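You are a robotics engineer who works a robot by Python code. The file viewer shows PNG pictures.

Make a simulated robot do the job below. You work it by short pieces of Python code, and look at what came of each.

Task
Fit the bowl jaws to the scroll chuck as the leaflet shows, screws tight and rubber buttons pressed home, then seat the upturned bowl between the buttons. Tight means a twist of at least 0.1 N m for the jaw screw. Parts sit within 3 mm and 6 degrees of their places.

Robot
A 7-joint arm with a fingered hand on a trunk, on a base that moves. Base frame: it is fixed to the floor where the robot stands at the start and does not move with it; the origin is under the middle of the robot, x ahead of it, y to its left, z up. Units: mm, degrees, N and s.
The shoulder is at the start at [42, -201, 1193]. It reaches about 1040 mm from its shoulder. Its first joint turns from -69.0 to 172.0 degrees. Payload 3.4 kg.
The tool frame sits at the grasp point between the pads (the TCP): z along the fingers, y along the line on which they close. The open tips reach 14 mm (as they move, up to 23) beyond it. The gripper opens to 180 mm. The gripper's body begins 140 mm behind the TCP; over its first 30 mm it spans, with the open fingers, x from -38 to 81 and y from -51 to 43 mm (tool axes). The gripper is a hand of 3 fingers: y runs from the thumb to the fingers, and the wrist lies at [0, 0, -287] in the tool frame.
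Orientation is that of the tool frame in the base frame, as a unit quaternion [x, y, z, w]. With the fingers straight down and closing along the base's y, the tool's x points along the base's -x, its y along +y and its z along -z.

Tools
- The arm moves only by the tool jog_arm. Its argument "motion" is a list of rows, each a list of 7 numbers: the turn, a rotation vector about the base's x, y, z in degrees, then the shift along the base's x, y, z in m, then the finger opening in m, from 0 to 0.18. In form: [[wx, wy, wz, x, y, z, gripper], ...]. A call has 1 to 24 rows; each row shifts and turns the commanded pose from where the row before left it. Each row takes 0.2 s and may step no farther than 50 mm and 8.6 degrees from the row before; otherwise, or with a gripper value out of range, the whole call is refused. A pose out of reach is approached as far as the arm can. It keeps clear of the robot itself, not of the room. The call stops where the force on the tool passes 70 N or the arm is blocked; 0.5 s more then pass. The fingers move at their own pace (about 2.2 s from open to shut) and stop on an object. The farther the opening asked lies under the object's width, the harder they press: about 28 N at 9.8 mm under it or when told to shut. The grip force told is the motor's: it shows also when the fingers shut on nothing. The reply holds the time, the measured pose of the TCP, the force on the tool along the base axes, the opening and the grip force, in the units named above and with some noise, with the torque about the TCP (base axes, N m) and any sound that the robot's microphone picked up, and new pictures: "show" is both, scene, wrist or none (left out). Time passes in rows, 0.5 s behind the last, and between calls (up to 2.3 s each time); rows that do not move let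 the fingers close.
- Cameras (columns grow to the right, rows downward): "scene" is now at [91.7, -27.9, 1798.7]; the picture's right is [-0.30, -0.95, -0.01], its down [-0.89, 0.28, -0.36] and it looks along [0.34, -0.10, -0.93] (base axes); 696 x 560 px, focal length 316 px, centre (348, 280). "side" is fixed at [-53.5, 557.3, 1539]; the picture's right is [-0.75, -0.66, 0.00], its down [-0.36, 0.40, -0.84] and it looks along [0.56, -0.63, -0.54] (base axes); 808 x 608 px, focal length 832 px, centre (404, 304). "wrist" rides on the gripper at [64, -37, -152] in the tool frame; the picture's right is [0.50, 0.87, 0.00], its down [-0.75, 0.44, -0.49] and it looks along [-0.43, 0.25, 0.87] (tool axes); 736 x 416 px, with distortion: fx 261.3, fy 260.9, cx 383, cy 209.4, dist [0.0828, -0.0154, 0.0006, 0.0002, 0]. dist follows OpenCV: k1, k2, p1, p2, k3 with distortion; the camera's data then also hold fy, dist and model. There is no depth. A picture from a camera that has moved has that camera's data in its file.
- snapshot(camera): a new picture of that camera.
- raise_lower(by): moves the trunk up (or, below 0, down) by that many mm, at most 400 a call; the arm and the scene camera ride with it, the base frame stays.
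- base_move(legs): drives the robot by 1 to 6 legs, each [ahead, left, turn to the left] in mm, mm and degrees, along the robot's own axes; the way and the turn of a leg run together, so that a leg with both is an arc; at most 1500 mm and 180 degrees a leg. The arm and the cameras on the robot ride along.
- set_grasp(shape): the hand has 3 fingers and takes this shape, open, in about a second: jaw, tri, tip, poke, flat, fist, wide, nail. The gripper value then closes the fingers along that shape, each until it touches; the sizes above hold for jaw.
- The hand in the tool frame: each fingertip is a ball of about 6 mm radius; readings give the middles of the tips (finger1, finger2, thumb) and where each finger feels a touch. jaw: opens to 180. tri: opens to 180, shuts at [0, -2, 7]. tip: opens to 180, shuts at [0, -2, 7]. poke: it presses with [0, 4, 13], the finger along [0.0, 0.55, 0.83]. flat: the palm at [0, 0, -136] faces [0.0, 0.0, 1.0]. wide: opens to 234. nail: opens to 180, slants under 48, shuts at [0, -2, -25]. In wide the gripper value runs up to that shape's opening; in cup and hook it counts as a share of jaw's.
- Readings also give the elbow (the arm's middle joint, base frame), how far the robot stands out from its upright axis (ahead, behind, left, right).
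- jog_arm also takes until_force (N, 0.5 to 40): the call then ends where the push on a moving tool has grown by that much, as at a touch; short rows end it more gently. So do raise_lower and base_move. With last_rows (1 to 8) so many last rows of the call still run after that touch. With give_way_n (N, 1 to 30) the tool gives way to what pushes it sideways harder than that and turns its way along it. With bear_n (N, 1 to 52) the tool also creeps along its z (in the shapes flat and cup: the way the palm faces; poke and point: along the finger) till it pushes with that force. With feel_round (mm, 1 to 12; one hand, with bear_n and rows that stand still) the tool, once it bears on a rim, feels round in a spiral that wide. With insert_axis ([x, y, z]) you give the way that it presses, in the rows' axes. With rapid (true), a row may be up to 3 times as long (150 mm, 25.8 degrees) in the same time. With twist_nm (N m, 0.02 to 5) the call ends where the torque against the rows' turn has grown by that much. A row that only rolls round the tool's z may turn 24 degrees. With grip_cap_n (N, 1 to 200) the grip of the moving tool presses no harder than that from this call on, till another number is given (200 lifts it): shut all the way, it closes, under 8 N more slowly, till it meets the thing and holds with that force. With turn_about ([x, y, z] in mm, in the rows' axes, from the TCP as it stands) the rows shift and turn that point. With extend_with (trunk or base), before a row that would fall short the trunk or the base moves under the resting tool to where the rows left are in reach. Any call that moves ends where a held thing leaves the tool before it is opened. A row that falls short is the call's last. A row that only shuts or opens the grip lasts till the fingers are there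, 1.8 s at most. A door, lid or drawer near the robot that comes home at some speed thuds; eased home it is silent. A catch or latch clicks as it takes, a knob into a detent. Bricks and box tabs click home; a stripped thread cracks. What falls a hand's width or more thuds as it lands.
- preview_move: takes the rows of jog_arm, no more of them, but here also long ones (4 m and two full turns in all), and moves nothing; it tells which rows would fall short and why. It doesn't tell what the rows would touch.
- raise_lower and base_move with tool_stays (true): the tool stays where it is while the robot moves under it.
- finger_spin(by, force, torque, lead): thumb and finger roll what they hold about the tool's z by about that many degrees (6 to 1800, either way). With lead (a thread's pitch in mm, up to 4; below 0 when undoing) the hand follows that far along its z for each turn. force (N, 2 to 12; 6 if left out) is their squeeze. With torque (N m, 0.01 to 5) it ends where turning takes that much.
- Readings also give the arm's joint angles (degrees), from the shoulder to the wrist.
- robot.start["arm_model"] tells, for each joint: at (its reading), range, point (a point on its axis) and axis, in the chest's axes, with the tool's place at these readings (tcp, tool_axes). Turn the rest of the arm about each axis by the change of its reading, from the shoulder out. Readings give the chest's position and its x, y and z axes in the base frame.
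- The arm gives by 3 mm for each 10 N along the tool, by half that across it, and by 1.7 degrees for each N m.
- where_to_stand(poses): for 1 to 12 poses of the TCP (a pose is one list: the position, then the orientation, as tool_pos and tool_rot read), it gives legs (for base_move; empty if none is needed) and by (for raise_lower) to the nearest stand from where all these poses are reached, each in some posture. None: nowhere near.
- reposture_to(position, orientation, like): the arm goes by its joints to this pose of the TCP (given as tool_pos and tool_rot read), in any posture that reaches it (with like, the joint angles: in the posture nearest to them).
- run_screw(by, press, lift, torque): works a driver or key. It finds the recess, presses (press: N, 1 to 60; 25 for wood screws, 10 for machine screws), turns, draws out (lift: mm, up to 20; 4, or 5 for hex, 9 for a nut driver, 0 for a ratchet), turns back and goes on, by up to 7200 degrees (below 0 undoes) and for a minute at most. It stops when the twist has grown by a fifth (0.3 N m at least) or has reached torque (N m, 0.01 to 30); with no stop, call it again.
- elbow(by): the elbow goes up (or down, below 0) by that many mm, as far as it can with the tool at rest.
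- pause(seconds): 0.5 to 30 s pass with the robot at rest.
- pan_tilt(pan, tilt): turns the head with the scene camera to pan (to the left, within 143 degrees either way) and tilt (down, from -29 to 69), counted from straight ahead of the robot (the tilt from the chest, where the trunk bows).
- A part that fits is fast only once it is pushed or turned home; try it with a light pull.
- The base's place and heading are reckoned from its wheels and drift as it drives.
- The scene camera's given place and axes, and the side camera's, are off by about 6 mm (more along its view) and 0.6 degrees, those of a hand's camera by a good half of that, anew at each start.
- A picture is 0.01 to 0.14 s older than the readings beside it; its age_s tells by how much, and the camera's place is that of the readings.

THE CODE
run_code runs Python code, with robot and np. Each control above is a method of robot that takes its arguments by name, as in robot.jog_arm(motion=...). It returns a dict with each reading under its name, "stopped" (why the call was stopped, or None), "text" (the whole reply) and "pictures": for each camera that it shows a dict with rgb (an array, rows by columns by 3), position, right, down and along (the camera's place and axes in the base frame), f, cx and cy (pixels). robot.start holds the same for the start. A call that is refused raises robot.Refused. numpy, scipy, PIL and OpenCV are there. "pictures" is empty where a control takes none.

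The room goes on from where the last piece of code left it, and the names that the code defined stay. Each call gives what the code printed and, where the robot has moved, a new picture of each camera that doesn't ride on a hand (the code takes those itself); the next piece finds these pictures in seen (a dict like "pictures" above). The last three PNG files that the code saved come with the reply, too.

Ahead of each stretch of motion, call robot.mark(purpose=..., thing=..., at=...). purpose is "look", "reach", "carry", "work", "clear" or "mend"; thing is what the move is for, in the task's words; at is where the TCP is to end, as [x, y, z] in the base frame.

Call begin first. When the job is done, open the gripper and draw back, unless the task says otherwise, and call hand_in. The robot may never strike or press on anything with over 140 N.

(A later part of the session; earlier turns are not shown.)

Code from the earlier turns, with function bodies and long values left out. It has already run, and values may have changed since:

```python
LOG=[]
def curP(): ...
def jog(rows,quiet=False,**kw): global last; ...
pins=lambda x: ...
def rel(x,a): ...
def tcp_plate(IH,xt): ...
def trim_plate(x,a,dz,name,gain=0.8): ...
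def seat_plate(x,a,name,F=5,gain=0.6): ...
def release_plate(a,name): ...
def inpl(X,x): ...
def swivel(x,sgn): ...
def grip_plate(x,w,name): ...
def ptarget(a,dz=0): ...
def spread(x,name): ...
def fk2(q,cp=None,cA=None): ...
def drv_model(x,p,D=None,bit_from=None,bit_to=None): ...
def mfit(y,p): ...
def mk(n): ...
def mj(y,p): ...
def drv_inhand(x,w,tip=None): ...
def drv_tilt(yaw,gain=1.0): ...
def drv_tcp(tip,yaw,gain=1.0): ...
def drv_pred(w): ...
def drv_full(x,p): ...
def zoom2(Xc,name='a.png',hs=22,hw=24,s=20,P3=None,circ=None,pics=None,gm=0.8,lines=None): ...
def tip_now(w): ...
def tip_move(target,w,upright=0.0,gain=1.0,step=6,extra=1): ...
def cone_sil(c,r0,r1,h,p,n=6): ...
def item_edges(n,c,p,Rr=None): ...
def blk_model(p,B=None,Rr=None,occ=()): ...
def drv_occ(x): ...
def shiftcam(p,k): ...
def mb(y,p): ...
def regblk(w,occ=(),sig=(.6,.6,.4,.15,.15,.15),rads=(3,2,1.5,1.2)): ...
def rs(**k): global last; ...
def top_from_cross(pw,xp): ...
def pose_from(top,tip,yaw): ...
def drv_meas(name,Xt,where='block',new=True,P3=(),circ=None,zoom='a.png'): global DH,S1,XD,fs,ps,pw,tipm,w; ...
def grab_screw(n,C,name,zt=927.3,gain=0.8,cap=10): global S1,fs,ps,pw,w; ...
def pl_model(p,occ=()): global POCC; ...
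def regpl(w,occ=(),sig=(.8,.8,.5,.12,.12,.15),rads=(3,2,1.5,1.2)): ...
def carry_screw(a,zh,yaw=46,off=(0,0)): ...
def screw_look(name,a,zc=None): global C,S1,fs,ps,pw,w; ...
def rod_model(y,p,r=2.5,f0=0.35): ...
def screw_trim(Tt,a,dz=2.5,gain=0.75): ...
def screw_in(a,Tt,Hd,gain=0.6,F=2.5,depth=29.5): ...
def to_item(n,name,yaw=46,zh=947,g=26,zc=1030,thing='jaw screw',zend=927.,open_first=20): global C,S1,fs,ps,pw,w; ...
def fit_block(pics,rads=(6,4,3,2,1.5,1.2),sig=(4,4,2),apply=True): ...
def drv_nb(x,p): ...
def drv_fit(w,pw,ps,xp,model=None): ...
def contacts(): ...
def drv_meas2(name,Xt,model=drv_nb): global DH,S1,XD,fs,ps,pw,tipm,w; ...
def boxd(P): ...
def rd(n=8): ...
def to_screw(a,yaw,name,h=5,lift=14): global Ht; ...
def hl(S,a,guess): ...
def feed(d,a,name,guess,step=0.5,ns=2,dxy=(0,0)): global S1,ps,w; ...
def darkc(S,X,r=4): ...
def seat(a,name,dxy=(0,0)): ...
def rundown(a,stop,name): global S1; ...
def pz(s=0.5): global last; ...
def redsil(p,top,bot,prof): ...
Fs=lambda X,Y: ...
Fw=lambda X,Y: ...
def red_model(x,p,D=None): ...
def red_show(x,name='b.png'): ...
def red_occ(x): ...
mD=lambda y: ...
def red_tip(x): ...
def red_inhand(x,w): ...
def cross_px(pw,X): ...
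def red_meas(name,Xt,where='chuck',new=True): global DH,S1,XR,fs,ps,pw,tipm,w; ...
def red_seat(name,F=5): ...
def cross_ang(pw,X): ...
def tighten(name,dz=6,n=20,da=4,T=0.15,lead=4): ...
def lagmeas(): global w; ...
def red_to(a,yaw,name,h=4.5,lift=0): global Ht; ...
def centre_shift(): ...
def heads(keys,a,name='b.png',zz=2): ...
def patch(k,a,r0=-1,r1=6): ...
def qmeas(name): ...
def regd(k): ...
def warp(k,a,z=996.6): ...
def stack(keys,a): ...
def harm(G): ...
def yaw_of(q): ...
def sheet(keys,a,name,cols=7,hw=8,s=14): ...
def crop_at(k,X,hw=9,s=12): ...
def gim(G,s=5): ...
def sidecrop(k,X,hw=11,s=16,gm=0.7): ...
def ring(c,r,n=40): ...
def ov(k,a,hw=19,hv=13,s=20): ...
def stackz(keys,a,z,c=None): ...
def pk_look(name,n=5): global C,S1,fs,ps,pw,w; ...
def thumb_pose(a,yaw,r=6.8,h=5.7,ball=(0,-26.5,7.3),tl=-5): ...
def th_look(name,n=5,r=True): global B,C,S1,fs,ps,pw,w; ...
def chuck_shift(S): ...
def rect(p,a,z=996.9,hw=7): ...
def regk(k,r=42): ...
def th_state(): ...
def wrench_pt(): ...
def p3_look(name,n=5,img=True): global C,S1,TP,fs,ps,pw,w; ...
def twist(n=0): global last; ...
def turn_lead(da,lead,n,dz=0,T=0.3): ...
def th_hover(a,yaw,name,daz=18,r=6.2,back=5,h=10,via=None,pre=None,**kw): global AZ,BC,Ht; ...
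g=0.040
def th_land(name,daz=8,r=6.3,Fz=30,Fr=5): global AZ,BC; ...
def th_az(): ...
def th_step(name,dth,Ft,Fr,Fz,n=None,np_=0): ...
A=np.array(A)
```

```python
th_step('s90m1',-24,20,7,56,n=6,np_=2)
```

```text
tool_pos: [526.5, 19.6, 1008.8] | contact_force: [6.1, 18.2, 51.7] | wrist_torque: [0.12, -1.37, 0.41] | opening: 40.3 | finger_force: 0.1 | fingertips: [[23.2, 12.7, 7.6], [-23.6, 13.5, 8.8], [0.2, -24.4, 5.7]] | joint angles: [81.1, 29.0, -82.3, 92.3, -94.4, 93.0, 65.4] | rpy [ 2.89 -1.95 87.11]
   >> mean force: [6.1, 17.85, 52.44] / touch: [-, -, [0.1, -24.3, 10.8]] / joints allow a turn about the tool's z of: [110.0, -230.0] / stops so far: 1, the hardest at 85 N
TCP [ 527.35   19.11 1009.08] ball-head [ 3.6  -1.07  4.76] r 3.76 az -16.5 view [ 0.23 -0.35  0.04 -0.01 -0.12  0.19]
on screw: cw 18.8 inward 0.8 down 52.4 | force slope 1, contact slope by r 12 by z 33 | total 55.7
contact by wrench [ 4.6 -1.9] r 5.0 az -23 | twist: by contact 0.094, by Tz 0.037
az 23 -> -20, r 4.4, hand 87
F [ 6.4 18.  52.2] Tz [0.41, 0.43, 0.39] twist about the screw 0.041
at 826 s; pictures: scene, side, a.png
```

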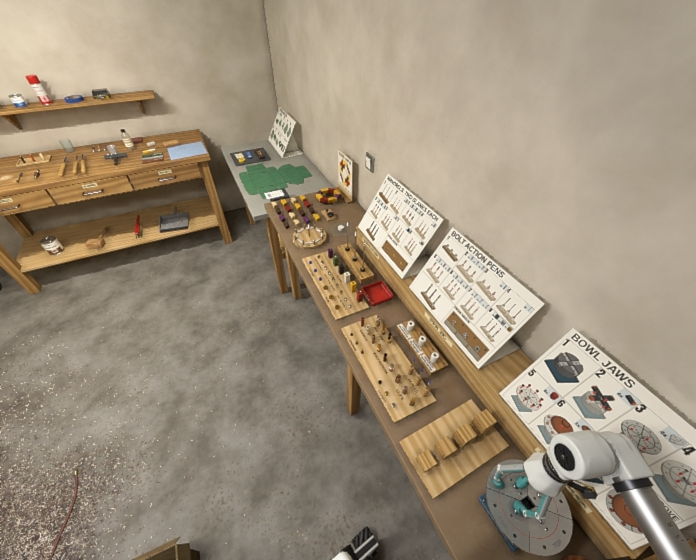

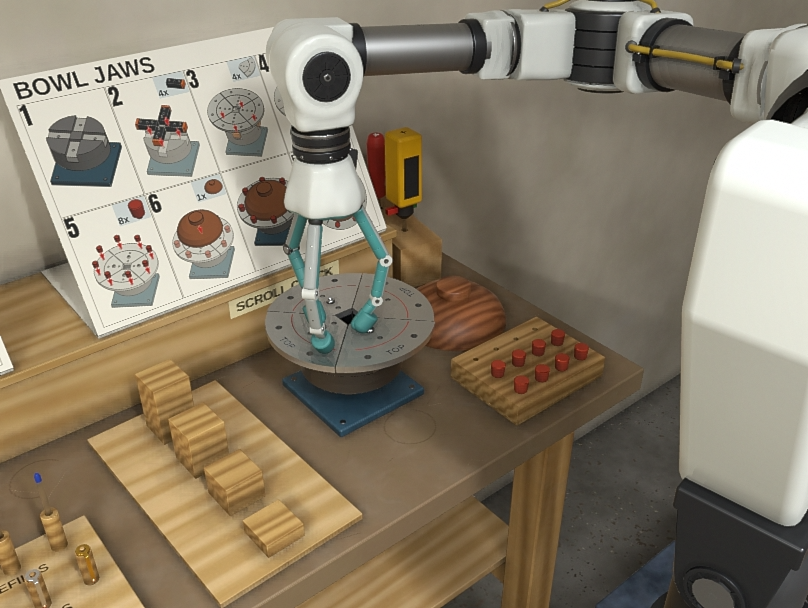

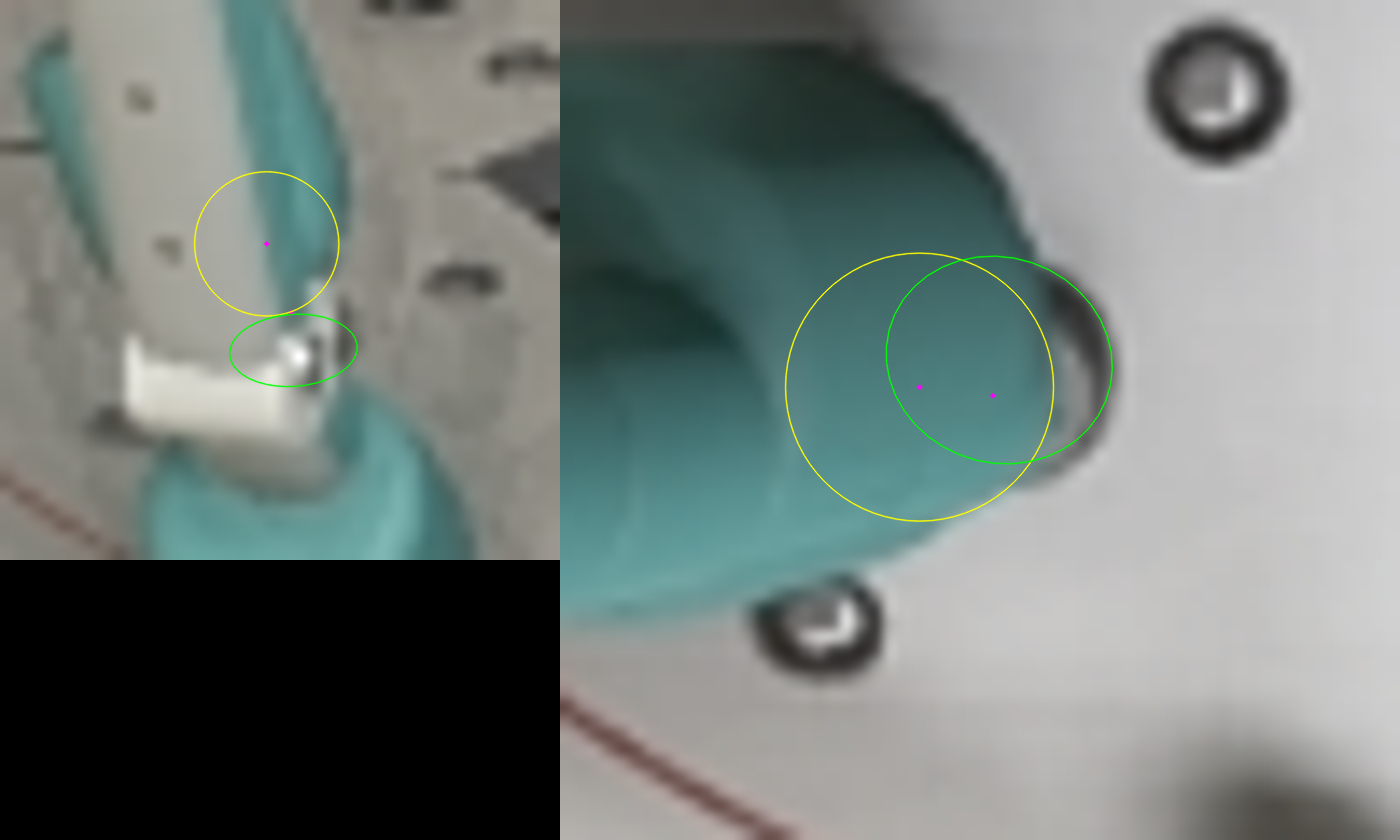

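```python
th_step('s90m2',-44,22,5,56,n=8,np_=2)
```

```text
stopped: stopped in row 11: the force on the tool passed its limit at 88 N (the readings are from after the stop); the commanded pose is now the measured one | tool_pos: [528.0, 28.7, 1009.6] | contact_force: [-3.7, -0.3, 7.6] | wrist_torque: [-0.14, -0.08, -0.08] | opening: 33.6 | finger_force: 0.0 | fingertips: [[22.7, 13.2, 7.6], [-22.6, 13.9, 7.7], [-0.4, -25.1, 8.8]] | joint angles: [81.2, 27.9, -81.8, 94.5, -96.5, 92.2, 113.0] | rpy [ 2.31 -1.64 42.78]
   >> mean force: [15.6, 2.03, 58.87] / touch: [-, -, [1.6, -26.0, 15.0]] / joints allow a turn about the tool's z of: [60.0, -280.0] / stops so far: 2, the hardest at 88 N / stopped in row 11: the force on the tool passed its limit at 88 N (the readings are from after the stop); the commanded pose is now the measured one
TCP [ 528.95   29.37 1010.19] ball-head [-1.56 -7.31  3.  ] r 7.47 az -102.0 view [ 0.6   0.14  0.23 -0.12  0.04  0.15]
on screw: cw 14.8 inward -5.2 down 58.9 | force slope -5, contact slope by r 38 by z 50 | total 60.9
contact by wrench [-1.8 -7.5] r 7.7 az -103 | twist: by contact 0.114, by Tz -0.036
az -24 -> -103, r 7.6, hand 43
F [ 4.2  0.4 23. ] Tz [-0.08, -0.01, -0.04] twist about the screw -0.095
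at 830 s; hardest force stop 88 N; pictures: scene, side, a.png
```

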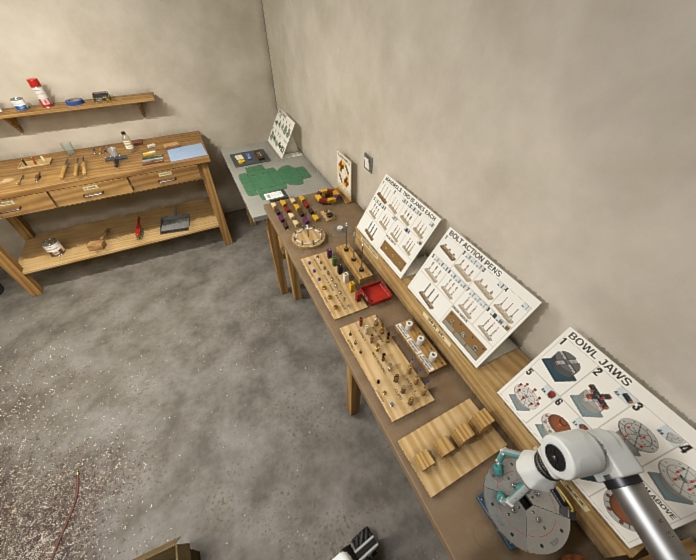

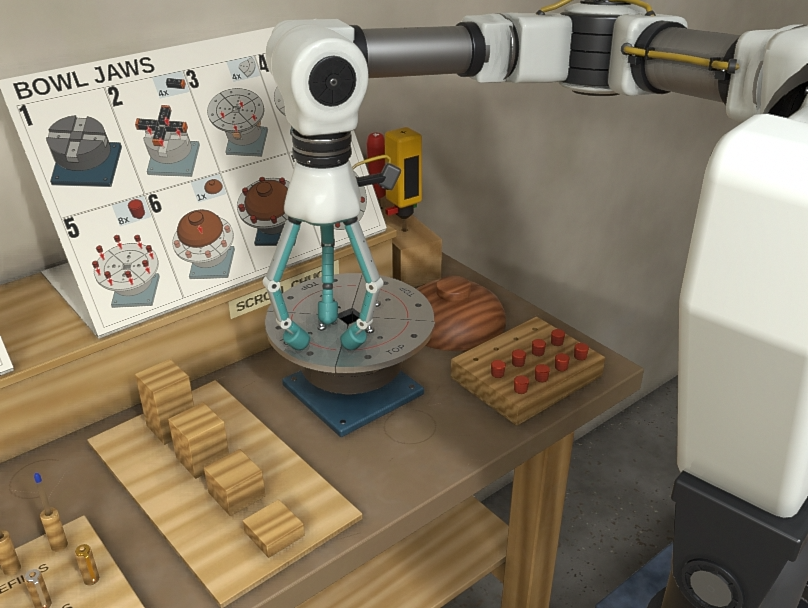

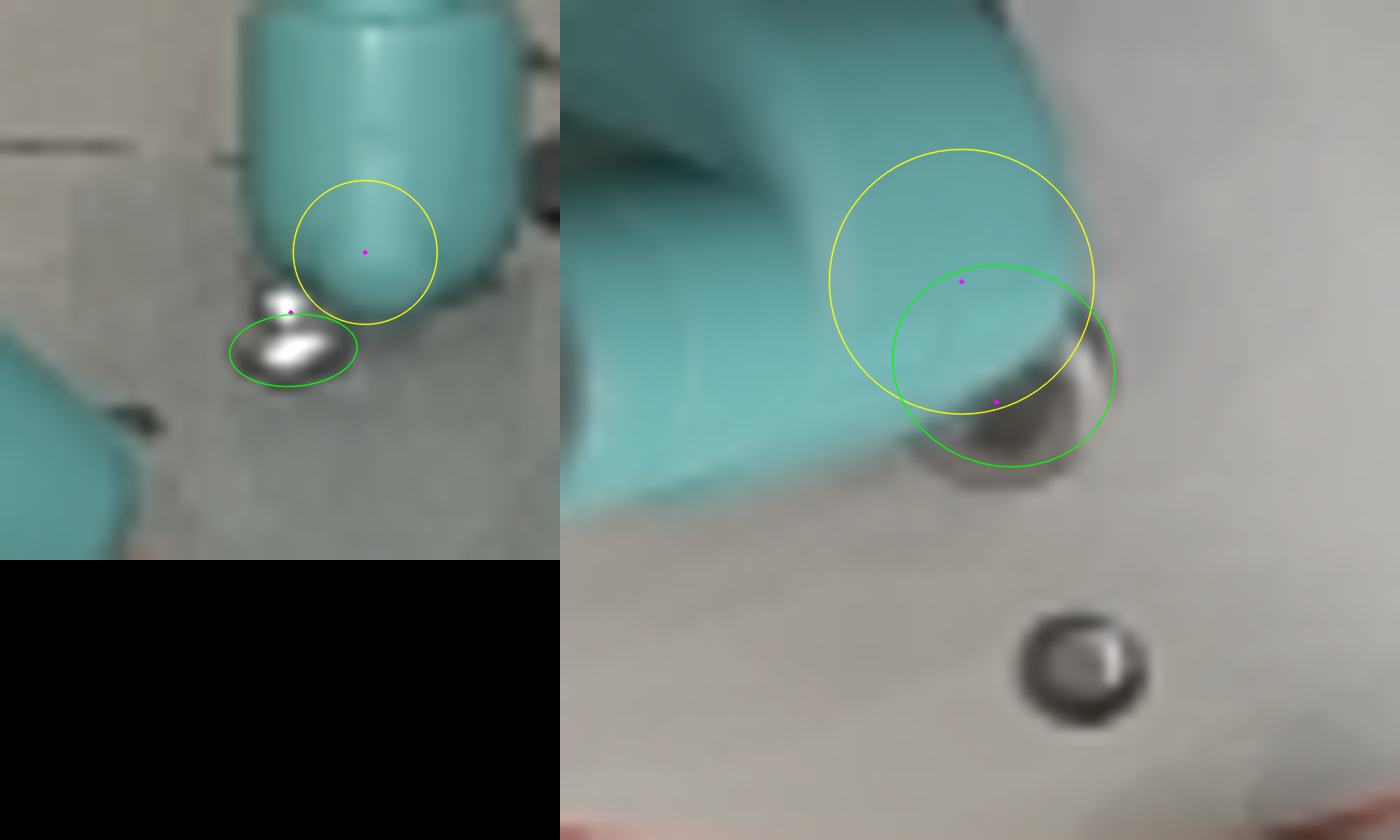

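```python
robot.mark(purpose='mend',thing='jaw screw: lift the thumb off the plate',at=[float(v) for v in curP()+[0,0,10]])
jog([[0,0,0,0,0,0.005,g],[0,0,0,0,0,0.006,g]],quiet=True)
th_hover(90,140,'s90h3',daz=8,r=5.0,back=7,h=12)
```

```text
TCP [ 537.48    9.29 1019.82] ball-head [ 5.53  9.06 12.36] r 10.62 az 58.6 view [ 0.   -0.83 -0.23  0.08 -0.1   0.09]
cross (np.float64(-12.9), np.float64(0.016))
at 834 s; pictures: scene, side, a.png
```

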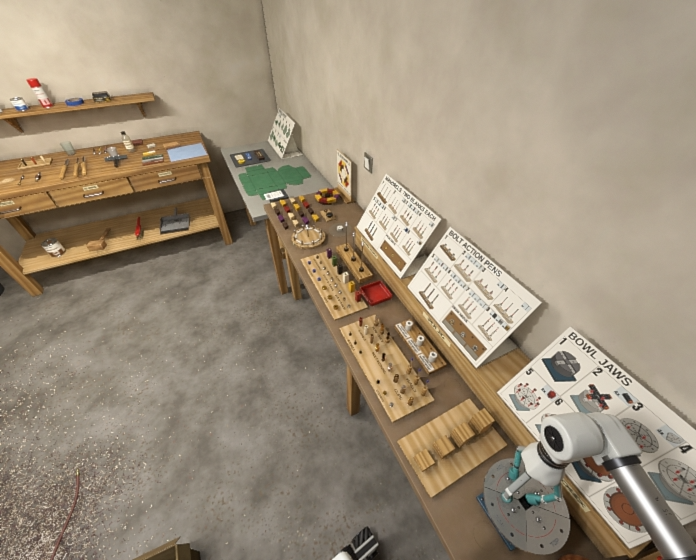

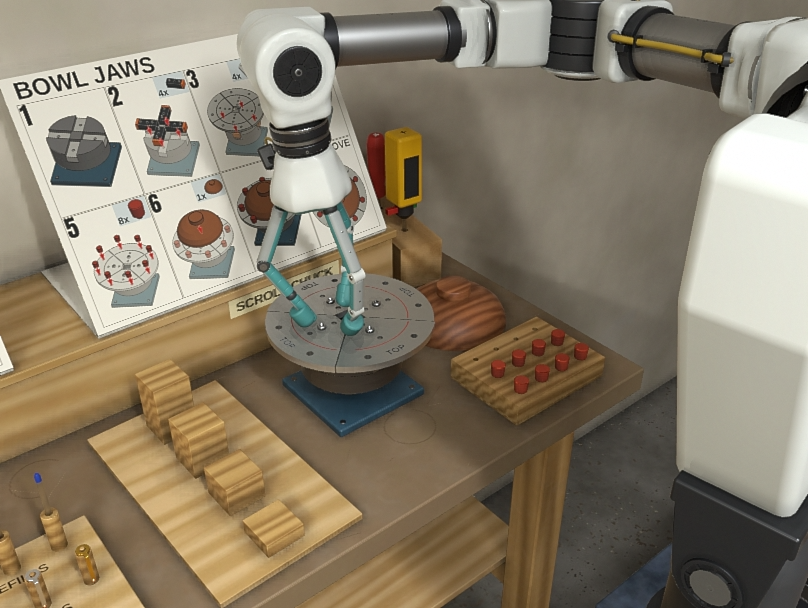

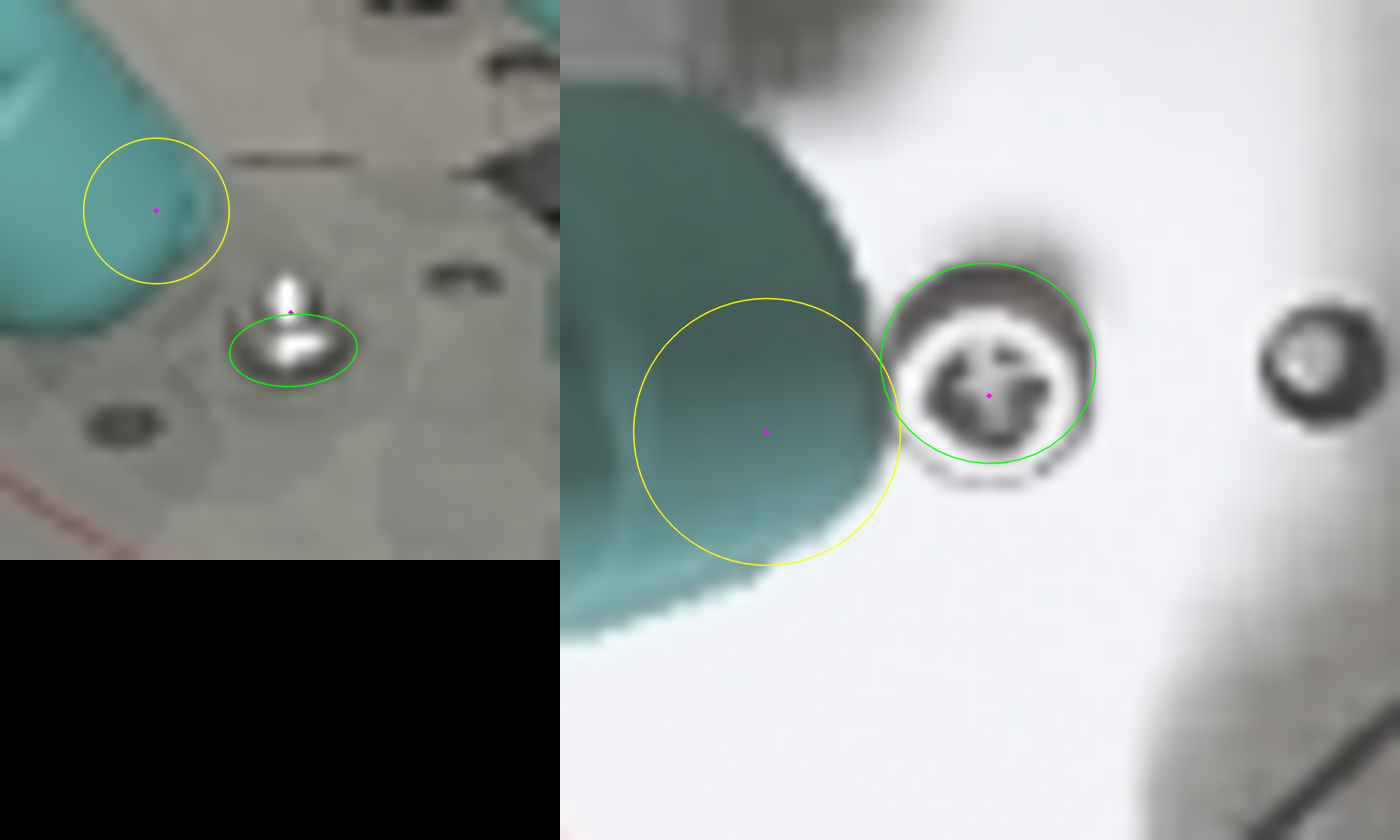

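```python
import re
seen_=0
for i,r_ in enumerate(LOG):
    t=r_.get('text','')
    keys=[k for k in r_.keys() if k not in ('clock','tool_pos','tool_rot','contact_force','mean force','wrist_torque','opening','finger_force','shape','fingertips','touch','joint angles','elbow','text','stopped','trunk travel left (down, up)','robot x, y, heading','stands out','chest position','chest axes','head pan, tilt','stops so far') and not k.startswith('joints allow')]
    if keys and r_['clock']>330:
        print(i,r_['clock'],r_['tool_pos'],r_['contact_force'],r_['wrist_torque'],{k:r_[k] for k in keys},r_.get('stopped'))
```

```text
134 396.5 [547.5, -59.0, 1125.0] [1.2, 2.1, -4.4] [0.05, -0.29, -0.02] {'turned': 0.0} it turns freely and follows no thread
137 406.7 [706.7, -314.4, 1016.6] [1.6, -1.5, -3.3] [-0.11, -0.1, 0.01] {'stopped in row 20': "the force on the tool changed by as much as was asked; the commanded pose now lies on the row's line, as far along as the tool got"} stopped in row 20: the force on the tool changed by as much as was asked; the commanded pose now lies on the row's line, as far along as the tool got
139 409.7 [702.9, -314.6, 1020.3] [-0.2, -2.6, 0.4] [0.04, -0.11, 0.03] {'stopped in row 8': 'the held thing left the tool; the commanded pose is now the measured one'} stopped in row 8: the held thing left the tool; the commanded pose is now the measured one
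147 428.8 [535.9, -57.7, 1133.5] [0.5, 0.0, -1.4] [-0.02, -0.08, -0.01] {'stopped in row 12': "the force on the tool changed by as much as was asked; the commanded pose now lies on the row's line, as far along as the tool got"} stopped in row 12: the force on the tool changed by as much as was asked; the commanded pose now lies on the row's line, as far along as the tool got
153 449.1 [501.5, -12.5, 1138.5] [-0.5, -0.6, -1.4] [-0.02, -0.01, 0.0] {'stopped in row 12': "the force on the tool changed by as much as was asked; the commanded pose now lies on the row's line, as far along as the tool got"} stopped in row 12: the force on the tool changed by as much as was asked; the commanded pose now lies on the row's line, as far along as the tool got
157 470.1 [547.0, 20.3, 1138.3] [-0.3, -0.4, -1.3] [0.04, -0.01, -0.02] {'stopped in row 11': "the force on the tool changed by as much as was asked; the commanded pose now lies on the row's line, as far along as the tool got"} stopped in row 11: the force on the tool changed by as much as was asked; the commanded pose now lies on the row's line, as far along as the tool got
161 485.9 [579.9, -25.4, 1137.6] [1.0, 0.0, -0.6] [-0.02, -0.02, -0.01] {'stopped in row 12': "the force on the tool changed by as much as was asked; the commanded pose now lies on the row's line, as far along as the tool got"} stopped in row 12: the force on the tool changed by as much as was asked; the commanded pose now lies on the row's line, as far along as the tool got
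169 520.5 [689.4, -291.2, 1021.3] [0.3, -0.8, -1.8] [-0.04, -0.01, -0.01] {'stopped in row 21': "the force on the tool changed by as much as was asked; the commanded pose now lies on the row's line, as far along as the tool got"} stopped in row 21: the force on the tool changed by as much as was asked; the commanded pose now lies on the row's line, as far along as the tool got
176 540.4 [531.3, -58.9, 1152.0] [0.2, -0.2, 0.9] [-0.02, -0.01, -0.02] {'stopped in row 12': "the force on the tool changed by as much as was asked; the commanded pose now lies on the row's line, as far along as the tool got"} stopped in row 12: the force on the tool changed by as much as was asked; the commanded pose now lies on the row's line, as far along as the tool got
187 559.2 [498.6, -15.9, 1153.0] [0.7, 0.2, 1.4] [0.02, 0.01, 0.02] {'stopped in row 12': "the force on the tool changed by as much as was asked; the commanded pose now lies on the row's line, as far along as the tool got"} stopped in row 12: the force on the tool changed by as much as was asked; the commanded pose now lies on the row's line, as far along as the tool got
192 576.0 [500.6, -14.0, 1152.4] [-0.9, 0.0, 1.2] [0.0, -0.03, -0.02] {'stopped in row 12': "the force on the tool changed by as much as was asked; the commanded pose now lies on the row's line, as far along as the tool got"} stopped in row 12: the force on the tool changed by as much as was asked; the commanded pose now lies on the row's line, as far along as the tool got
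221 599.0 [499.8, -13.4, 1159.5] [-0.4, -0.1, -0.1] [-0.04, 0.0, -0.01] {'turned': 0.0} fingers can't tell where a hand driver's tip is: roll it with them, or take a power driver
222 602.2 [500.8, -11.6, 1152.8] [-1.0, -0.4, 1.0] [-0.02, 0.04, -0.03] {'stopped in row 12': "the force on the tool changed by as much as was asked; the commanded pose now lies on the row's line, as far along as the tool got"} stopped in row 12: the force on the tool changed by as much as was asked; the commanded pose now lies on the row's line, as far along as the tool got
227 613.5 [503.7, -11.9, 1150.0] [-0.3, 0.1, 6.4] [0.0, 0.06, -0.03] {'stopped in row 8': 'the torque grew by the amount asked; the commanded pose is now the measured one'} stopped in row 8: the torque grew by the amount asked; the commanded pose is now the measured one
240 630.3 [547.3, 19.4, 1150.7] [-0.5, -0.1, 0.5] [0.04, 0.0, 0.01] {'stopped in row 12': "the force on the tool changed by as much as was asked; the commanded pose now lies on the row's line, as far along as the tool got"} stopped in row 12: the force on the tool changed by as much as was asked; the commanded pose now lies on the row's line, as far along as the tool got
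260 653.2 [578.5, -24.7, 1150.8] [0.2, -0.3, 0.8] [0.0, -0.01, -0.01] {'stopped in row 12': "the force on the tool changed by as much as was asked; the commanded pose now lies on the row's line, as far along as the tool got"} stopped in row 12: the force on the tool changed by as much as was asked; the commanded pose now lies on the row's line, as far along as the tool got
277 698.7 [765.2, -321.1, 1040.9] [-0.2, -0.2, -0.5] [-0.03, -0.04, 0.01] {'stopped in row 19': "the force on the tool changed by as much as was asked; the commanded pose now lies on the row's line, as far along as the tool got"} stopped in row 19: the force on the tool changed by as much as was asked; the commanded pose now lies on the row's line, as far along as the tool got
283 713.6 [534.2, -59.1, 1011.4] [0.1, 0.3, 0.9] [-0.02, -0.01, 0.01] {'stopped in row 10': "the force on the tool changed by as much as was asked; the commanded pose now lies on the row's line, as far along as the tool got"} stopped in row 10: the force on the tool changed by as much as was asked; the commanded pose now lies on the row's line, as far along as the tool got
310 778.3 [570.7, -1.9, 1013.4] [-1.4, 3.0, 5.5] [-0.07, 0.04, -0.09] {'stopped in row 3': 'the force on the tool passed its limit at 85 N (the readings are from after the stop); the commanded pose is now the measured one'} stopped in row 3: the force on the tool passed its limit at 85 N (the readings are from after the stop); the commanded pose is now the measured one
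313 785.0 [545.9, 18.9, 1008.8] [0.1, 0.4, 3.0] [-0.01, 0.0, 0.01] {'stopped in row 11': "the force on the tool changed by as much as was asked; the commanded pose now lies on the row's line, as far along as the tool got"} stopped in row 11: the force on the tool changed by as much as was asked; the commanded pose now lies on the row's line, as far along as the tool got
343 828.5 [528.0, 28.7, 1009.6] [-3.7, -0.3, 7.6] [-0.14, -0.08, -0.08] {'stopped in row 11': 'the force on the tool passed its limit at 88 N (the readings are from after the stop); the commanded pose is now the measured one'} stopped in row 11: the force on the tool passed its limit at 88 N (the readings are from after the stop); the commanded pose is now the measured one
at 834 s; pictures: none, as the robot has not moved
```

```python
for i,r_ in enumerate(LOG):
    if 110<=i<=280:
        ex={k:r_[k] for k in r_ if k in('turned','rolled','sound','heard')}
        print(i,r_['clock'],r_['tool_pos'],'F',r_.get('mean force',r_['contact_force']),'Tz',r_['wrist_torque'][2],'op',r_['opening'],r_['finger_force'],r_['shape'],ex,(r_.get('stopped') or '')[:70])
```

```text
1, 12.4] Tz 0.0 op 27.6 12.1 jaw {} 
190 572.1 [502.5, -12.7, 1162.1] F [1.1, 0.2, -1.6] Tz -0.03 op 26.2 12.1 jaw {} 
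191 572.9 [500.6, -13.4, 1159.7] F [0.2, 0.1, -0.2] Tz -0.04 op 26.2 11.8 jaw {} 
192 576.0 [500.6, -14.0, 1152.4] F [-0.9, 0.0, 1.2] Tz -0.02 op 26.2 12.1 jaw {} stopped in row 12: the force on the tool changed by as much as was ask
193 577.1 [499.9, -13.7, 1151.4] F [-0.5, -0.1, 14.4] Tz 0.02 op 27.1 13.7 jaw {} 
194 578.0 [499.8, -10.5, 1150.5] F [-0.1, -0.5, 15.8] Tz -0.01 op 27.0 13.1 jaw {} 
195 579.1 [501.1, -13.0, 1150.4] F [-1.2, -0.8, 12.8] Tz 0.01 op 27.0 13.1 jaw {} 
196 579.9 [500.9, -13.2, 1150.2] F [-0.3, 0.2, 14.1] Tz -0.01 op 27.1 13.8 jaw {} 
197 580.9 [500.9, -13.8, 1150.8] F [0.1, 0.5, 12.6] Tz 0.01 op 27.1 13.2 jaw {} 
198 581.8 [499.3, -11.6, 1151.0] F [-0.6, 0.1, 12.4] Tz 0.03 op 27.0 13.5 jaw {} 
199 582.6 [499.6, -13.5, 1150.9] F [0.0, -0.6, 12.9] Tz -0.02 op 27.0 14.0 jaw {} 
200 583.4 [500.5, -13.7, 1151.6] F [0.2, 0.2, 12.0] Tz 0.0 op 27.0 13.6 jaw {} 
201 584.2 [500.9, -12.8, 1151.4] F [-0.3, 0.1, 12.4] Tz 0.01 op 27.0 13.3 jaw {} 
202 585.0 [500.0, -13.6, 1150.9] F [0.0, 0.7, 14.7] Tz -0.02 op 27.0 13.8 jaw {} 
203 585.9 [501.0, -12.6, 1150.1] F [0.5, -0.4, 14.2] Tz 0.02 op 27.0 13.9 jaw {} 
204 586.9 [500.4, -13.1, 1151.2] F [-0.2, -0.3, 14.7] Tz 0.0 op 27.0 13.7 jaw {} 
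205 587.6 [501.0, -13.3, 1151.5] F [0.9, 0.0, 14.0] Tz -0.01 op 26.9 13.4 jaw {} 
206 588.3 [500.6, -13.1, 1151.3] F [1.0, -0.4, 12.9] Tz -0.01 op 26.9 13.1 jaw {} 
207 589.0 [502.0, -12.8, 1151.2] F [0.8, -0.1, 12.3] Tz 0.0 op 26.9 13.6 jaw {} 
208 589.6 [500.0, -11.1, 1152.5] F [0.1, -0.8, 12.1] Tz 0.04 op 26.9 13.4 jaw {} 
209 590.3 [500.6, -13.8, 1150.7] F [0.3, 0.7, 14.1] Tz 0.02 op 27.4 13.4 jaw {} 
210 590.8 [500.9, -14.6, 1150.8] F [-0.3, -0.7, 13.5] Tz 0.01 op 27.3 13.2 jaw {} 
211 591.3 [499.9, -12.0, 1150.5] F [0.4, -0.4, 12.6] Tz 0.02 op 27.3 13.5 jaw {} 
212 591.9 [499.4, -12.5, 1150.5] F [0.4, -0.7, 12.8] Tz 0.01 op 27.3 13.6 jaw {} 
213 592.4 [500.3, -14.0, 1150.9] F [0.2, -1.7, 13.6] Tz 0.02 op 27.6 13.3 jaw {} 
214 593.1 [501.0, -11.9, 1151.2] F [-0.3, -1.1, 12.4] Tz -0.01 op 27.6 13.6 jaw {} 
215 593.6 [499.0, -14.2, 1150.9] F [-0.1, -0.3, 13.2] Tz 0.03 op 27.6 13.5 jaw {} 
216 594.3 [499.1, -13.7, 1150.9] F [-0.6, -0.6, 11.4] Tz 0.03 op 27.8 12.9 jaw {} 
217 594.8 [500.5, -11.5, 1151.1] F [0.3, -0.3, 12.2] Tz -0.01 op 28.3 13.7 jaw {} 
218 595.3 [500.5, -12.0, 1151.1] F [0.6, -0.3, 12.2] Tz 0.0 op 28.4 13.9 jaw {} 
219 598.2 [501.2, -13.0, 1163.4] F [1.0, 1.5, 0.1] Tz 0.02 op 26.9 13.9 jaw {} 
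220 599.0 [499.8, -13.4, 1159.5] F [0.2, 0.2, -1.6] Tz 0.0 op 26.9 13.5 jaw {} 
221 599.0 [499.8, -13.4, 1159.5] F [-0.4, -0.1, -0.1] Tz -0.01 op 26.9 13.5 jaw {'turned': 0.0} fingers can't tell where a hand driver's tip is: roll it with them, or
222 602.2 [500.8, -11.6, 1152.8] F [-1.0, -0.4, 1.0] Tz -0.03 op 27.2 13.2 jaw {} stopped in row 12: the force on the tool changed by as much as was ask
223 603.1 [500.3, -12.1, 1150.6] F [-0.6, 0.4, 15.0] Tz -0.03 op 27.5 13.8 jaw {} 
224 605.5 [499.8, -11.7, 1149.8] F [0.9, 0.4, 14.9] Tz 0.03 op 27.8 13.5 jaw {} 
225 610.0 [499.6, -11.5, 1149.9] F [0.0, 1.1, 10.5] Tz -0.02 op 27.9 13.6 jaw {} 
226 611.0 [499.7, -12.0, 1147.5] F [0.1, 0.0, 25.9] Tz -0.08 op 28.5 16.9 jaw {} 
227 613.5 [503.7, -11.9, 1150.0] F [-0.3, 0.1, 6.4] Tz -0.03 op 28.4 16.7 jaw {} stopped in row 8: the torque grew by the amount asked; the commanded p
228 614.8 [502.6, -10.6, 1148.3] F [-0.1, -0.1, 20.1] Tz -0.01 op 28.6 17.2 jaw {} 
229 615.7 [502.0, -11.4, 1149.2] F [0.4, -0.2, 20.8] Tz 0.02 op 28.6 16.5 jaw {} 
230 616.5 [502.3, -11.0, 1149.1] F [-0.3, -0.3, 20.5] Tz -0.01 op 28.6 17.3 jaw {} 
231 617.3 [502.6, -11.8, 1149.1] F [-0.6, -0.2, 22.4] Tz 0.01 op 28.6 16.8 jaw {} 
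232 618.1 [502.6, -11.9, 1149.2] F [0.3, 0.5, 21.4] Tz 0.0 op 28.5 17.4 jaw {} 
233 618.9 [502.6, -11.6, 1148.2] F [-0.4, 0.7, 20.1] Tz 0.01 op 28.9 17.0 jaw {} 
234 619.7 [502.2, -11.7, 1148.0] F [-0.2, 0.9, 22.8] Tz -0.01 op 28.9 16.6 jaw {} 
235 620.5 [502.4, -10.8, 1150.1] F [-0.9, 0.1, 20.0] Tz -0.04 op 28.9 17.4 jaw {} 
236 621.3 [500.1, -11.4, 1148.9] F [1.0, 0.6, 21.6] Tz 0.04 op 28.9 17.3 jaw {} 
237 622.3 [502.1, -13.5, 1156.0] F [0.5, -0.7, 0.0] Tz 0.01 op 27.4 13.7 jaw {} 
238 626.6 [547.8, 20.2, 1156.9] F [-0.1, -0.3, -1.1] Tz -0.02 op 27.1 13.0 jaw {} 
239 627.3 [545.2, 21.0, 1157.2] F [0.9, -0.3, -0.2] Tz -0.01 op 27.0 13.4 jaw {} 
240 630.3 [547.3, 19.4, 1150.7] F [-0.5, -0.1, 0.5] Tz 0.01 op 26.9 13.3 jaw {} stopped in row 12: the force on the tool changed by as much as was ask
241 631.0 [546.5, 21.7, 1149.4] F [-0.1, 0.0, 14.6] Tz -0.03 op 27.1 13.5 jaw {} 
242 632.0 [546.8, 21.3, 1149.6] F [-0.8, -0.3, 14.5] Tz -0.01 op 27.2 13.7 jaw {} 
243 632.8 [545.6, 22.7, 1149.8] F [0.1, 0.2, 15.0] Tz -0.01 op 27.2 13.5 jaw {} 
244 633.8 [547.8, 22.0, 1149.4] F [-0.1, 0.1, 13.5] Tz 0.0 op 27.2 13.2 jaw {} 
245 634.7 [547.8, 22.1, 1149.4] F [1.0, -0.4, 14.0] Tz 0.0 op 27.2 13.6 jaw {} 
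246 635.7 [546.8, 22.4, 1150.0] F [-0.2, 0.1, 14.0] Tz 0.03 op 27.2 13.7 jaw {} 
247 636.5 [547.7, 22.4, 1149.0] F [-0.2, 1.2, 14.5] Tz 0.01 op 27.2 13.4 jaw {} 
248 637.4 [547.8, 22.3, 1149.0] F [-0.3, 0.6, 14.7] Tz 0.0 op 27.3 13.5 jaw {} 
249 638.3 [547.8, 21.9, 1148.9] F [-0.5, 0.0, 14.9] Tz -0.02 op 27.3 13.4 jaw {} 
250 639.2 [547.6, 22.2, 1148.8] F [0.2, 0.2, 15.1] Tz -0.02 op 27.3 13.1 jaw {} 
251 640.1 [547.6, 22.4, 1148.9] F [-0.4, -0.1, 15.0] Tz 0.04 op 27.3 13.5 jaw {} 
252 641.0 [547.8, 23.2, 1149.7] F [0.0, 0.3, 14.2] Tz -0.02 op 27.3 13.7 jaw {} 
253 641.9 [548.1, 23.3, 1149.6] F [0.2, 0.4, 13.9] Tz 0.01 op 27.3 13.5 jaw {} 
254 643.7 [547.3, 23.0, 1149.5] F [0.5, 0.3, 14.5] Tz -0.01 op 27.0 13.7 jaw {} 
255 646.0 [560.7, 7.0, 1163.5] F [-0.1, 0.4, -0.5] Tz 0.0 op 27.5 13.7 jaw {} 
256 647.0 [560.9, 7.0, 1164.0] F [0.0, 0.3, -0.6] Tz 0.0 op 27.5 13.4 jaw {} 
257 647.9 [561.4, 7.9, 1165.5] F [-0.4, -0.7, -0.6] Tz -0.04 op 27.5 13.2 jaw {} 
258 649.5 [577.2, -27.3, 1156.2] F [-0.4, 0.5, -1.8] Tz -0.01 op 27.5 13.6 jaw {} 
259 650.4 [579.9, -26.9, 1157.3] F [0.3, -0.3, 0.1] Tz 0.01 op 27.5 13.4 jaw {} 
260 653.2 [578.5, -24.7, 1150.8] F [0.2, -0.3, 0.8] Tz -0.01 op 27.5 13.7 jaw {} stopped in row 12: the force on the tool changed by as much as was ask
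261 657.5 [581.9, -24.0, 1151.0] F [0.21, -0.29, 2.62] Tz 0.03 op 27.6 13.8 jaw {} 
262 658.9 [584.0, -32.3, 1157.9] F [-0.3, -0.1, -1.1] Tz 0.0 op 27.5 13.4 jaw {} 
263 659.9 [578.6, -16.8, 1157.6] F [-0.7, -0.1, 0.1] Tz -0.01 op 27.5 13.2 jaw {} 
264 660.9 [575.5, -18.7, 1158.1] F [0.0, -0.3, 0.1] Tz -0.01 op 27.5 14.0 jaw {} 
265 661.8 [573.7, -19.1, 1157.1] F [-0.1, -0.2, 0.4] Tz 0.0 op 26.8 13.5 jaw {} 
266 662.6 [571.9, -22.6, 1157.6] F [-0.1, 0.0, -0.4] Tz -0.01 op 26.8 13.8 jaw {} 
267 664.0 [571.2, -23.6, 1158.0] F [-0.2, 0.4, -1.1] Tz 0.0 op 26.8 13.5 jaw {} 
268 665.7 [571.8, -26.2, 1158.3] F [0.3, -0.4, 0.1] Tz -0.01 op 26.8 13.4 jaw {} 
269 666.6 [570.8, -28.5, 1158.6] F [-0.6, 0.3, -0.7] Tz 0.0 op 26.8 14.3 jaw {} 
270 667.6 [577.9, -26.4, 1158.3] F [-0.2, -0.2, -1.9] Tz 0.0 op 26.8 13.8 jaw {} 
271 670.1 [578.8, -25.3, 1149.3] F [-0.7, -0.3, 5.7] Tz 0.01 op 26.8 13.5 jaw {} 
272 675.0 [577.5, -24.9, 1149.8] F [-0.28, -0.06, 16.04] Tz 0.01 op 27.6 13.6 jaw {} 
273 679.9 [560.5, -27.5, 1147.8] F [-2.1, 0.27, 15.72] Tz 0.02 op 28.1 13.4 jaw {} 
274 683.1 [584.3, -21.8, 1148.7] F [-0.1, 1.1, 15.2] Tz -0.02 op 28.1 14.2 jaw {} 
275 689.2 [583.3, -30.0, 1148.7] F [0.6, 0.8, 15.5] Tz 0.02 op 28.2 13.8 jaw {} 
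276 694.3 [771.4, -321.3, 1109.0] F [0.4, -0.4, -1.5] Tz 0.0 op 28.1 13.6 jaw {} 
277 698.7 [765.2, -321.1, 1040.9] F [-0.2, -0.2, -0.5] Tz 0.01 op 28.1 13.8 jaw {} stopped in row 19: the force on the tool changed by as much as was ask
278 701.2 [765.5, -320.8, 1039.8] F [0.22, 0.06, 0.29] Tz -0.01 op 40.2 0.0 jaw {} 
279 702.4 [763.6, -320.1, 1109.0] F [0.7, 0.1, 0.4] Tz -0.01 op 40.2 0.0 jaw {} 
280 708.1 [534.8, -61.1, 1050.9] F [0.4, -0.6, 0.8] Tz -0.02 op 40.2 0.0 jaw {}
at 834 s; pictures: none, as the robot has not moved
```

```python
for i,r_ in enumerate(LOG):
    if 120<=i<=189:
        ex={k:r_[k] for k in r_ if k in('turned','rolled','sound','heard')}
        print(i,r_['clock'],r_['tool_pos'],'F',r_.get('mean force',r_['contact_force']),'Tz',r_['wrist_torque'][2],'op',r_['opening'],r_['finger_force'],r_['shape'],ex,(r_.get('stopped') or '')[:40])
print(LOG[134]['text'])
```

```text
120 333.4 [438.5, -141.6, 927.1] F [0.7, -0.4, 0.0] Tz 0.0 op 19.3 0.2 jaw {} 
121 334.7 [438.6, -141.7, 927.1] F [0.08, -0.03, -0.06] Tz 0.03 op 9.8 4.6 jaw {} 
122 338.4 [499.5, -13.3, 1043.0] F [-0.35, 0.56, -0.02] Tz -0.01 op 5.4 4.1 jaw {} 
123 339.6 [500.2, -12.0, 1032.6] F [-0.1, -0.6, -0.2] Tz -0.02 op 5.5 4.9 jaw {} 
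124 340.2 [499.5, -12.9, 1030.3] F [-0.2, -0.7, 0.1] Tz -0.02 op 5.5 4.6 jaw {} 
125 343.2 [499.3, -13.4, 1012.3] F [-0.5, -0.3, -0.6] Tz -0.04 op 5.4 4.4 jaw {} 
126 345.4 [499.8, -11.9, 1037.5] F [0.5, 1.3, 0.4] Tz 0.0 op 31.9 0.1 jaw {} 
127 348.4 [690.3, -302.8, 1133.5] F [-0.6, 0.9, -0.2] Tz 0.02 op 74.8 0.2 jaw {} 
128 351.3 [689.0, -301.2, 1025.8] F [0.7, -0.5, 0.6] Tz -0.01 op 59.2 0.0 jaw {} 
129 352.7 [689.7, -301.7, 1024.6] F [-0.12, -0.66, 0.31] Tz 0.01 op 45.9 27.6 jaw {} 
130 357.6 [533.8, -57.2, 1158.3] F [0.05, 0.33, -3.43] Tz -0.03 op 44.5 27.9 jaw {} 
131 358.8 [534.3, -57.6, 1147.2] F [0.02, -0.39, -3.56] Tz -0.01 op 43.6 27.8 jaw {} 
132 359.5 [534.2, -58.4, 1145.5] F [0.32, -0.21, -3.34] Tz 0.0 op 43.6 27.6 jaw {} 
133 360.1 [532.2, -59.7, 1145.9] F [-0.1, -0.7, -3.4] Tz 0.01 op 43.6 27.8 jaw {} 
134 396.5 [547.5, -59.0, 1125.0] F [1.2, 2.1, -4.4] Tz -0.02 op 30.7 28.5 jaw {'turned': 0.0} it turns freely and follows no thread
135 398.1 [550.4, -59.4, 1146.3] F [-0.1, -0.4, -4.0] Tz -0.02 op 29.6 28.3 jaw {} 
136 402.1 [705.5, -314.5, 1094.6] F [-0.7, 0.0, -3.9] Tz -0.01 op 28.9 28.7 jaw {} 
137 406.7 [706.7, -314.4, 1016.6] F [1.6, -1.5, -3.3] Tz 0.01 op 29.2 27.8 jaw {} stopped in row 20: the force on the tool
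138 407.6 [706.8, -314.4, 1016.6] F [1.43, -0.68, -2.75] Tz 0.0 op 28.5 27.8 jaw {} 
139 409.7 [702.9, -314.6, 1020.3] F [-0.81, -2.14, 0.11] Tz 0.03 op 29.1 20.5 jaw {} stopped in row 8: the held thing left th
140 411.7 [704.7, -330.0, 1020.2] F [-0.08, -0.17, 0.6] Tz 0.0 op 69.4 0.0 jaw {} 
141 414.5 [689.0, -286.2, 1023.6] F [1.0, -0.3, -0.9] Tz -0.02 op 62.1 0.0 jaw {} 
142 416.2 [688.6, -289.7, 1024.9] F [-0.1, 0.4, 0.6] Tz -0.01 op 55.2 0.0 jaw {} 
143 418.2 [688.6, -289.7, 1025.1] F [0.12, 0.03, 0.0] Tz -0.03 op 45.5 13.8 jaw {} 
144 424.3 [538.6, -62.7, 1152.6] F [-0.4, -0.3, -3.2] Tz 0.02 op 45.4 14.3 jaw {} 
145 424.8 [534.7, -58.9, 1147.0] F [0.5, -0.2, -3.6] Tz 0.0 op 45.4 14.1 jaw {} 
146 425.9 [535.0, -57.7, 1138.9] F [-0.2, -0.2, -3.5] Tz 0.02 op 45.5 14.1 jaw {} 
147 428.8 [535.9, -57.7, 1133.5] F [0.5, 0.0, -1.4] Tz -0.01 op 45.3 13.9 jaw {} stopped in row 12: the force on the tool
148 432.4 [537.2, -57.9, 1133.8] F [0.4, 0.1, 0.0] Tz 0.02 op 44.6 13.9 jaw {} 
149 436.6 [534.7, -62.8, 1130.9] F [0.5, -0.5, 0.4] Tz 0.0 op 45.0 14.2 jaw {} 
150 438.6 [533.4, -61.9, 1131.6] F [0.2, -0.6, 1.8] Tz 0.05 op 45.1 14.1 jaw {} 
151 445.5 [501.2, -15.4, 1145.3] F [-0.5, -0.1, -3.4] Tz 0.01 op 44.5 13.8 jaw {} 
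152 446.2 [501.7, -12.9, 1144.5] F [0.7, 0.1, -2.8] Tz 0.01 op 44.5 14.1 jaw {} 
153 449.1 [501.5, -12.5, 1138.5] F [-0.5, -0.6, -1.4] Tz 0.0 op 44.5 14.3 jaw {} stopped in row 12: the force on the tool
154 451.6 [503.7, -12.4, 1136.1] F [-0.55, -0.44, 5.2] Tz 0.02 op 44.8 14.1 jaw {} 
155 458.9 [502.1, -13.6, 1133.6] F [-0.34, 0.12, 4.43] Tz 0.0 op 44.8 13.8 jaw {} 
156 467.1 [548.5, 20.3, 1142.9] F [0.4, -0.3, -2.9] Tz 0.02 op 44.6 13.9 jaw {} 
157 470.1 [547.0, 20.3, 1138.3] F [-0.3, -0.4, -1.3] Tz -0.02 op 44.6 14.8 jaw {} stopped in row 11: the force on the tool
158 474.9 [547.2, 20.8, 1134.9] F [-0.7, 0.4, 4.7] Tz 0.02 op 44.6 14.0 jaw {} 
159 479.9 [548.4, 20.0, 1132.9] F [-0.3, -0.3, 2.9] Tz 0.01 op 46.0 13.9 jaw {} 
160 482.8 [581.4, -26.4, 1142.6] F [-0.5, 0.0, -2.1] Tz 0.04 op 45.6 13.8 jaw {} 
161 485.9 [579.9, -25.4, 1137.6] F [1.0, 0.0, -0.6] Tz -0.01 op 45.6 14.6 jaw {} stopped in row 12: the force on the tool
162 490.7 [577.8, -25.0, 1135.2] F [-0.2, -0.7, 5.2] Tz -0.03 op 45.8 14.1 jaw {} 
163 492.4 [579.4, -25.3, 1134.1] F [0.2, -0.1, 2.7] Tz 0.01 op 46.4 13.9 jaw {} 
164 497.5 [579.0, -25.5, 1131.9] F [-0.6, -0.2, 2.6] Tz 0.01 op 46.4 14.2 jaw {} 
165 503.2 [580.0, -26.5, 1131.0] F [-0.26, -0.27, 4.05] Tz 0.07 op 46.1 14.0 jaw {} 
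166 510.3 [576.9, -26.2, 1128.6] F [-1.7, 0.2, 12.2] Tz -0.02 op 45.7 13.9 jaw {} 
167 511.5 [579.0, -26.6, 1128.6] F [-1.3, 0.0, 1.6] Tz 0.01 op 45.6 14.0 jaw {} 
168 515.7 [690.2, -291.2, 1095.9] F [0.1, 0.1, -3.3] Tz 0.04 op 44.8 14.3 jaw {} 
169 520.5 [689.4, -291.2, 1021.3] F [0.3, -0.8, -1.8] Tz -0.01 op 44.6 13.9 jaw {} stopped in row 21: the force on the tool
170 523.8 [690.1, -291.2, 1129.2] F [0.7, -0.1, 0.4] Tz -0.02 op 69.3 0.1 jaw {} 
171 526.3 [767.0, -320.3, 1046.4] F [-7.2, 1.4, 2.9] Tz 0.02 op 51.2 0.0 jaw {} 
172 528.7 [767.4, -320.0, 1045.9] F [0.18, -0.1, -0.23] Tz 0.01 op 25.0 8.9 jaw {} 
173 534.7 [570.7, -175.3, 1190.6] F [-0.3, -0.3, -0.6] Tz -0.03 op 25.3 12.1 jaw {} 
174 536.6 [532.6, -60.2, 1172.9] F [0.5, 0.6, 0.3] Tz -0.02 op 26.2 12.4 jaw {} 
175 537.5 [533.7, -58.8, 1160.0] F [0.3, 0.4, -1.1] Tz 0.01 op 26.4 11.4 jaw {} 
176 540.4 [531.3, -58.9, 1152.0] F [0.2, -0.2, 0.9] Tz -0.02 op 26.9 12.0 jaw {} stopped in row 12: the force on the tool
177 545.7 [535.1, -56.4, 1151.4] F [-0.4, 0.0, 10.1] Tz -0.01 op 27.5 11.7 jaw {} 
178 546.6 [534.7, -56.8, 1151.7] F [0.3, 0.3, 11.5] Tz 0.01 op 26.7 12.1 jaw {} 
179 547.4 [535.3, -56.8, 1151.5] F [-0.6, -0.9, 10.3] Tz -0.02 op 26.6 12.3 jaw {} 
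180 548.3 [535.3, -56.6, 1151.7] F [-0.3, -0.1, 10.3] Tz 0.05 op 26.6 11.7 jaw {} 
181 549.1 [537.2, -58.4, 1152.4] F [0.8, -1.1, 11.4] Tz 0.0 op 27.3 11.6 jaw {} 
182 549.9 [536.9, -58.1, 1152.0] F [-0.1, -0.9, 10.7] Tz 0.0 op 27.3 11.7 jaw {} 
183 550.6 [536.6, -58.0, 1152.0] F [-0.7, 0.7, 10.7] Tz -0.01 op 27.4 12.4 jaw {} 
184 553.3 [537.8, -59.4, 1162.9] F [0.4, -0.1, -1.8] Tz 0.01 op 27.1 11.8 jaw {} 
185 555.3 [499.3, -13.1, 1159.1] F [0.6, 0.4, -0.4] Tz 0.01 op 26.3 11.8 jaw {} 
186 556.1 [497.7, -14.6, 1159.8] F [-0.6, -0.7, -0.6] Tz -0.05 op 26.3 11.7 jaw {} 
187 559.2 [498.6, -15.9, 1153.0] F [0.7, 0.2, 1.4] Tz 0.02 op 26.7 11.6 jaw {} stopped in row 12: the force on the tool
188 564.3 [501.0, -8.1, 1151.7] F [-0.3, -0.8, 11.7] Tz 0.04 op 27.8 11.5 jaw {} 
189 568.7 [502.0, -12.9, 1152.0] F [0.4, 0.1, 12.4] Tz 0.0 op 27.6 12.1 jaw {} 
clock: 396.5
tool_pos: [547.5, -59.0, 1125.0]
tool_rot: [-0.085, 0.996, 0.013, 0.012]
contact_force: [1.2, 2.1, -4.4]
wrist_torque: [0.05, -0.29, -0.02]
opening: 30.7
finger_force: 28.5
shape: jaw
fingertips: [[17.4, -22.5, -3.2], [-1.0, 24.9, 2.5], [-0.1, -11.1, 0.8]]
touch: [[15.2, -18.4, -2.4], [0.9, 22.9, 2.3], [2.5, -9.6, 1.0]]
joint angles: [95.1, 38.2, -82.9, 96.2, -85.7, 97.5, 138.7]
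elbow: [383.0, -380.9, 1352.8]
trunk travel left (down, up): [-430.0, 112.0]
robot x, y, heading: [39.4, 33.9, -0.1]
stands out: [609.0, 287.0, 267.0, 494.0]
chest position: [47.3, 30.2, 1324.5]
chest axes: [[0.9999, 0.0003, -0.0115], [-0.0003, 1.0, 0.0036], [0.0115, -0.0036, 0.9999]]
head pan, tilt: [-17.4, 68.8]
turned: 0.0
stopped: it turns freely and follows no thread
at 834 s; pictures: none, as the robot has not moved
```

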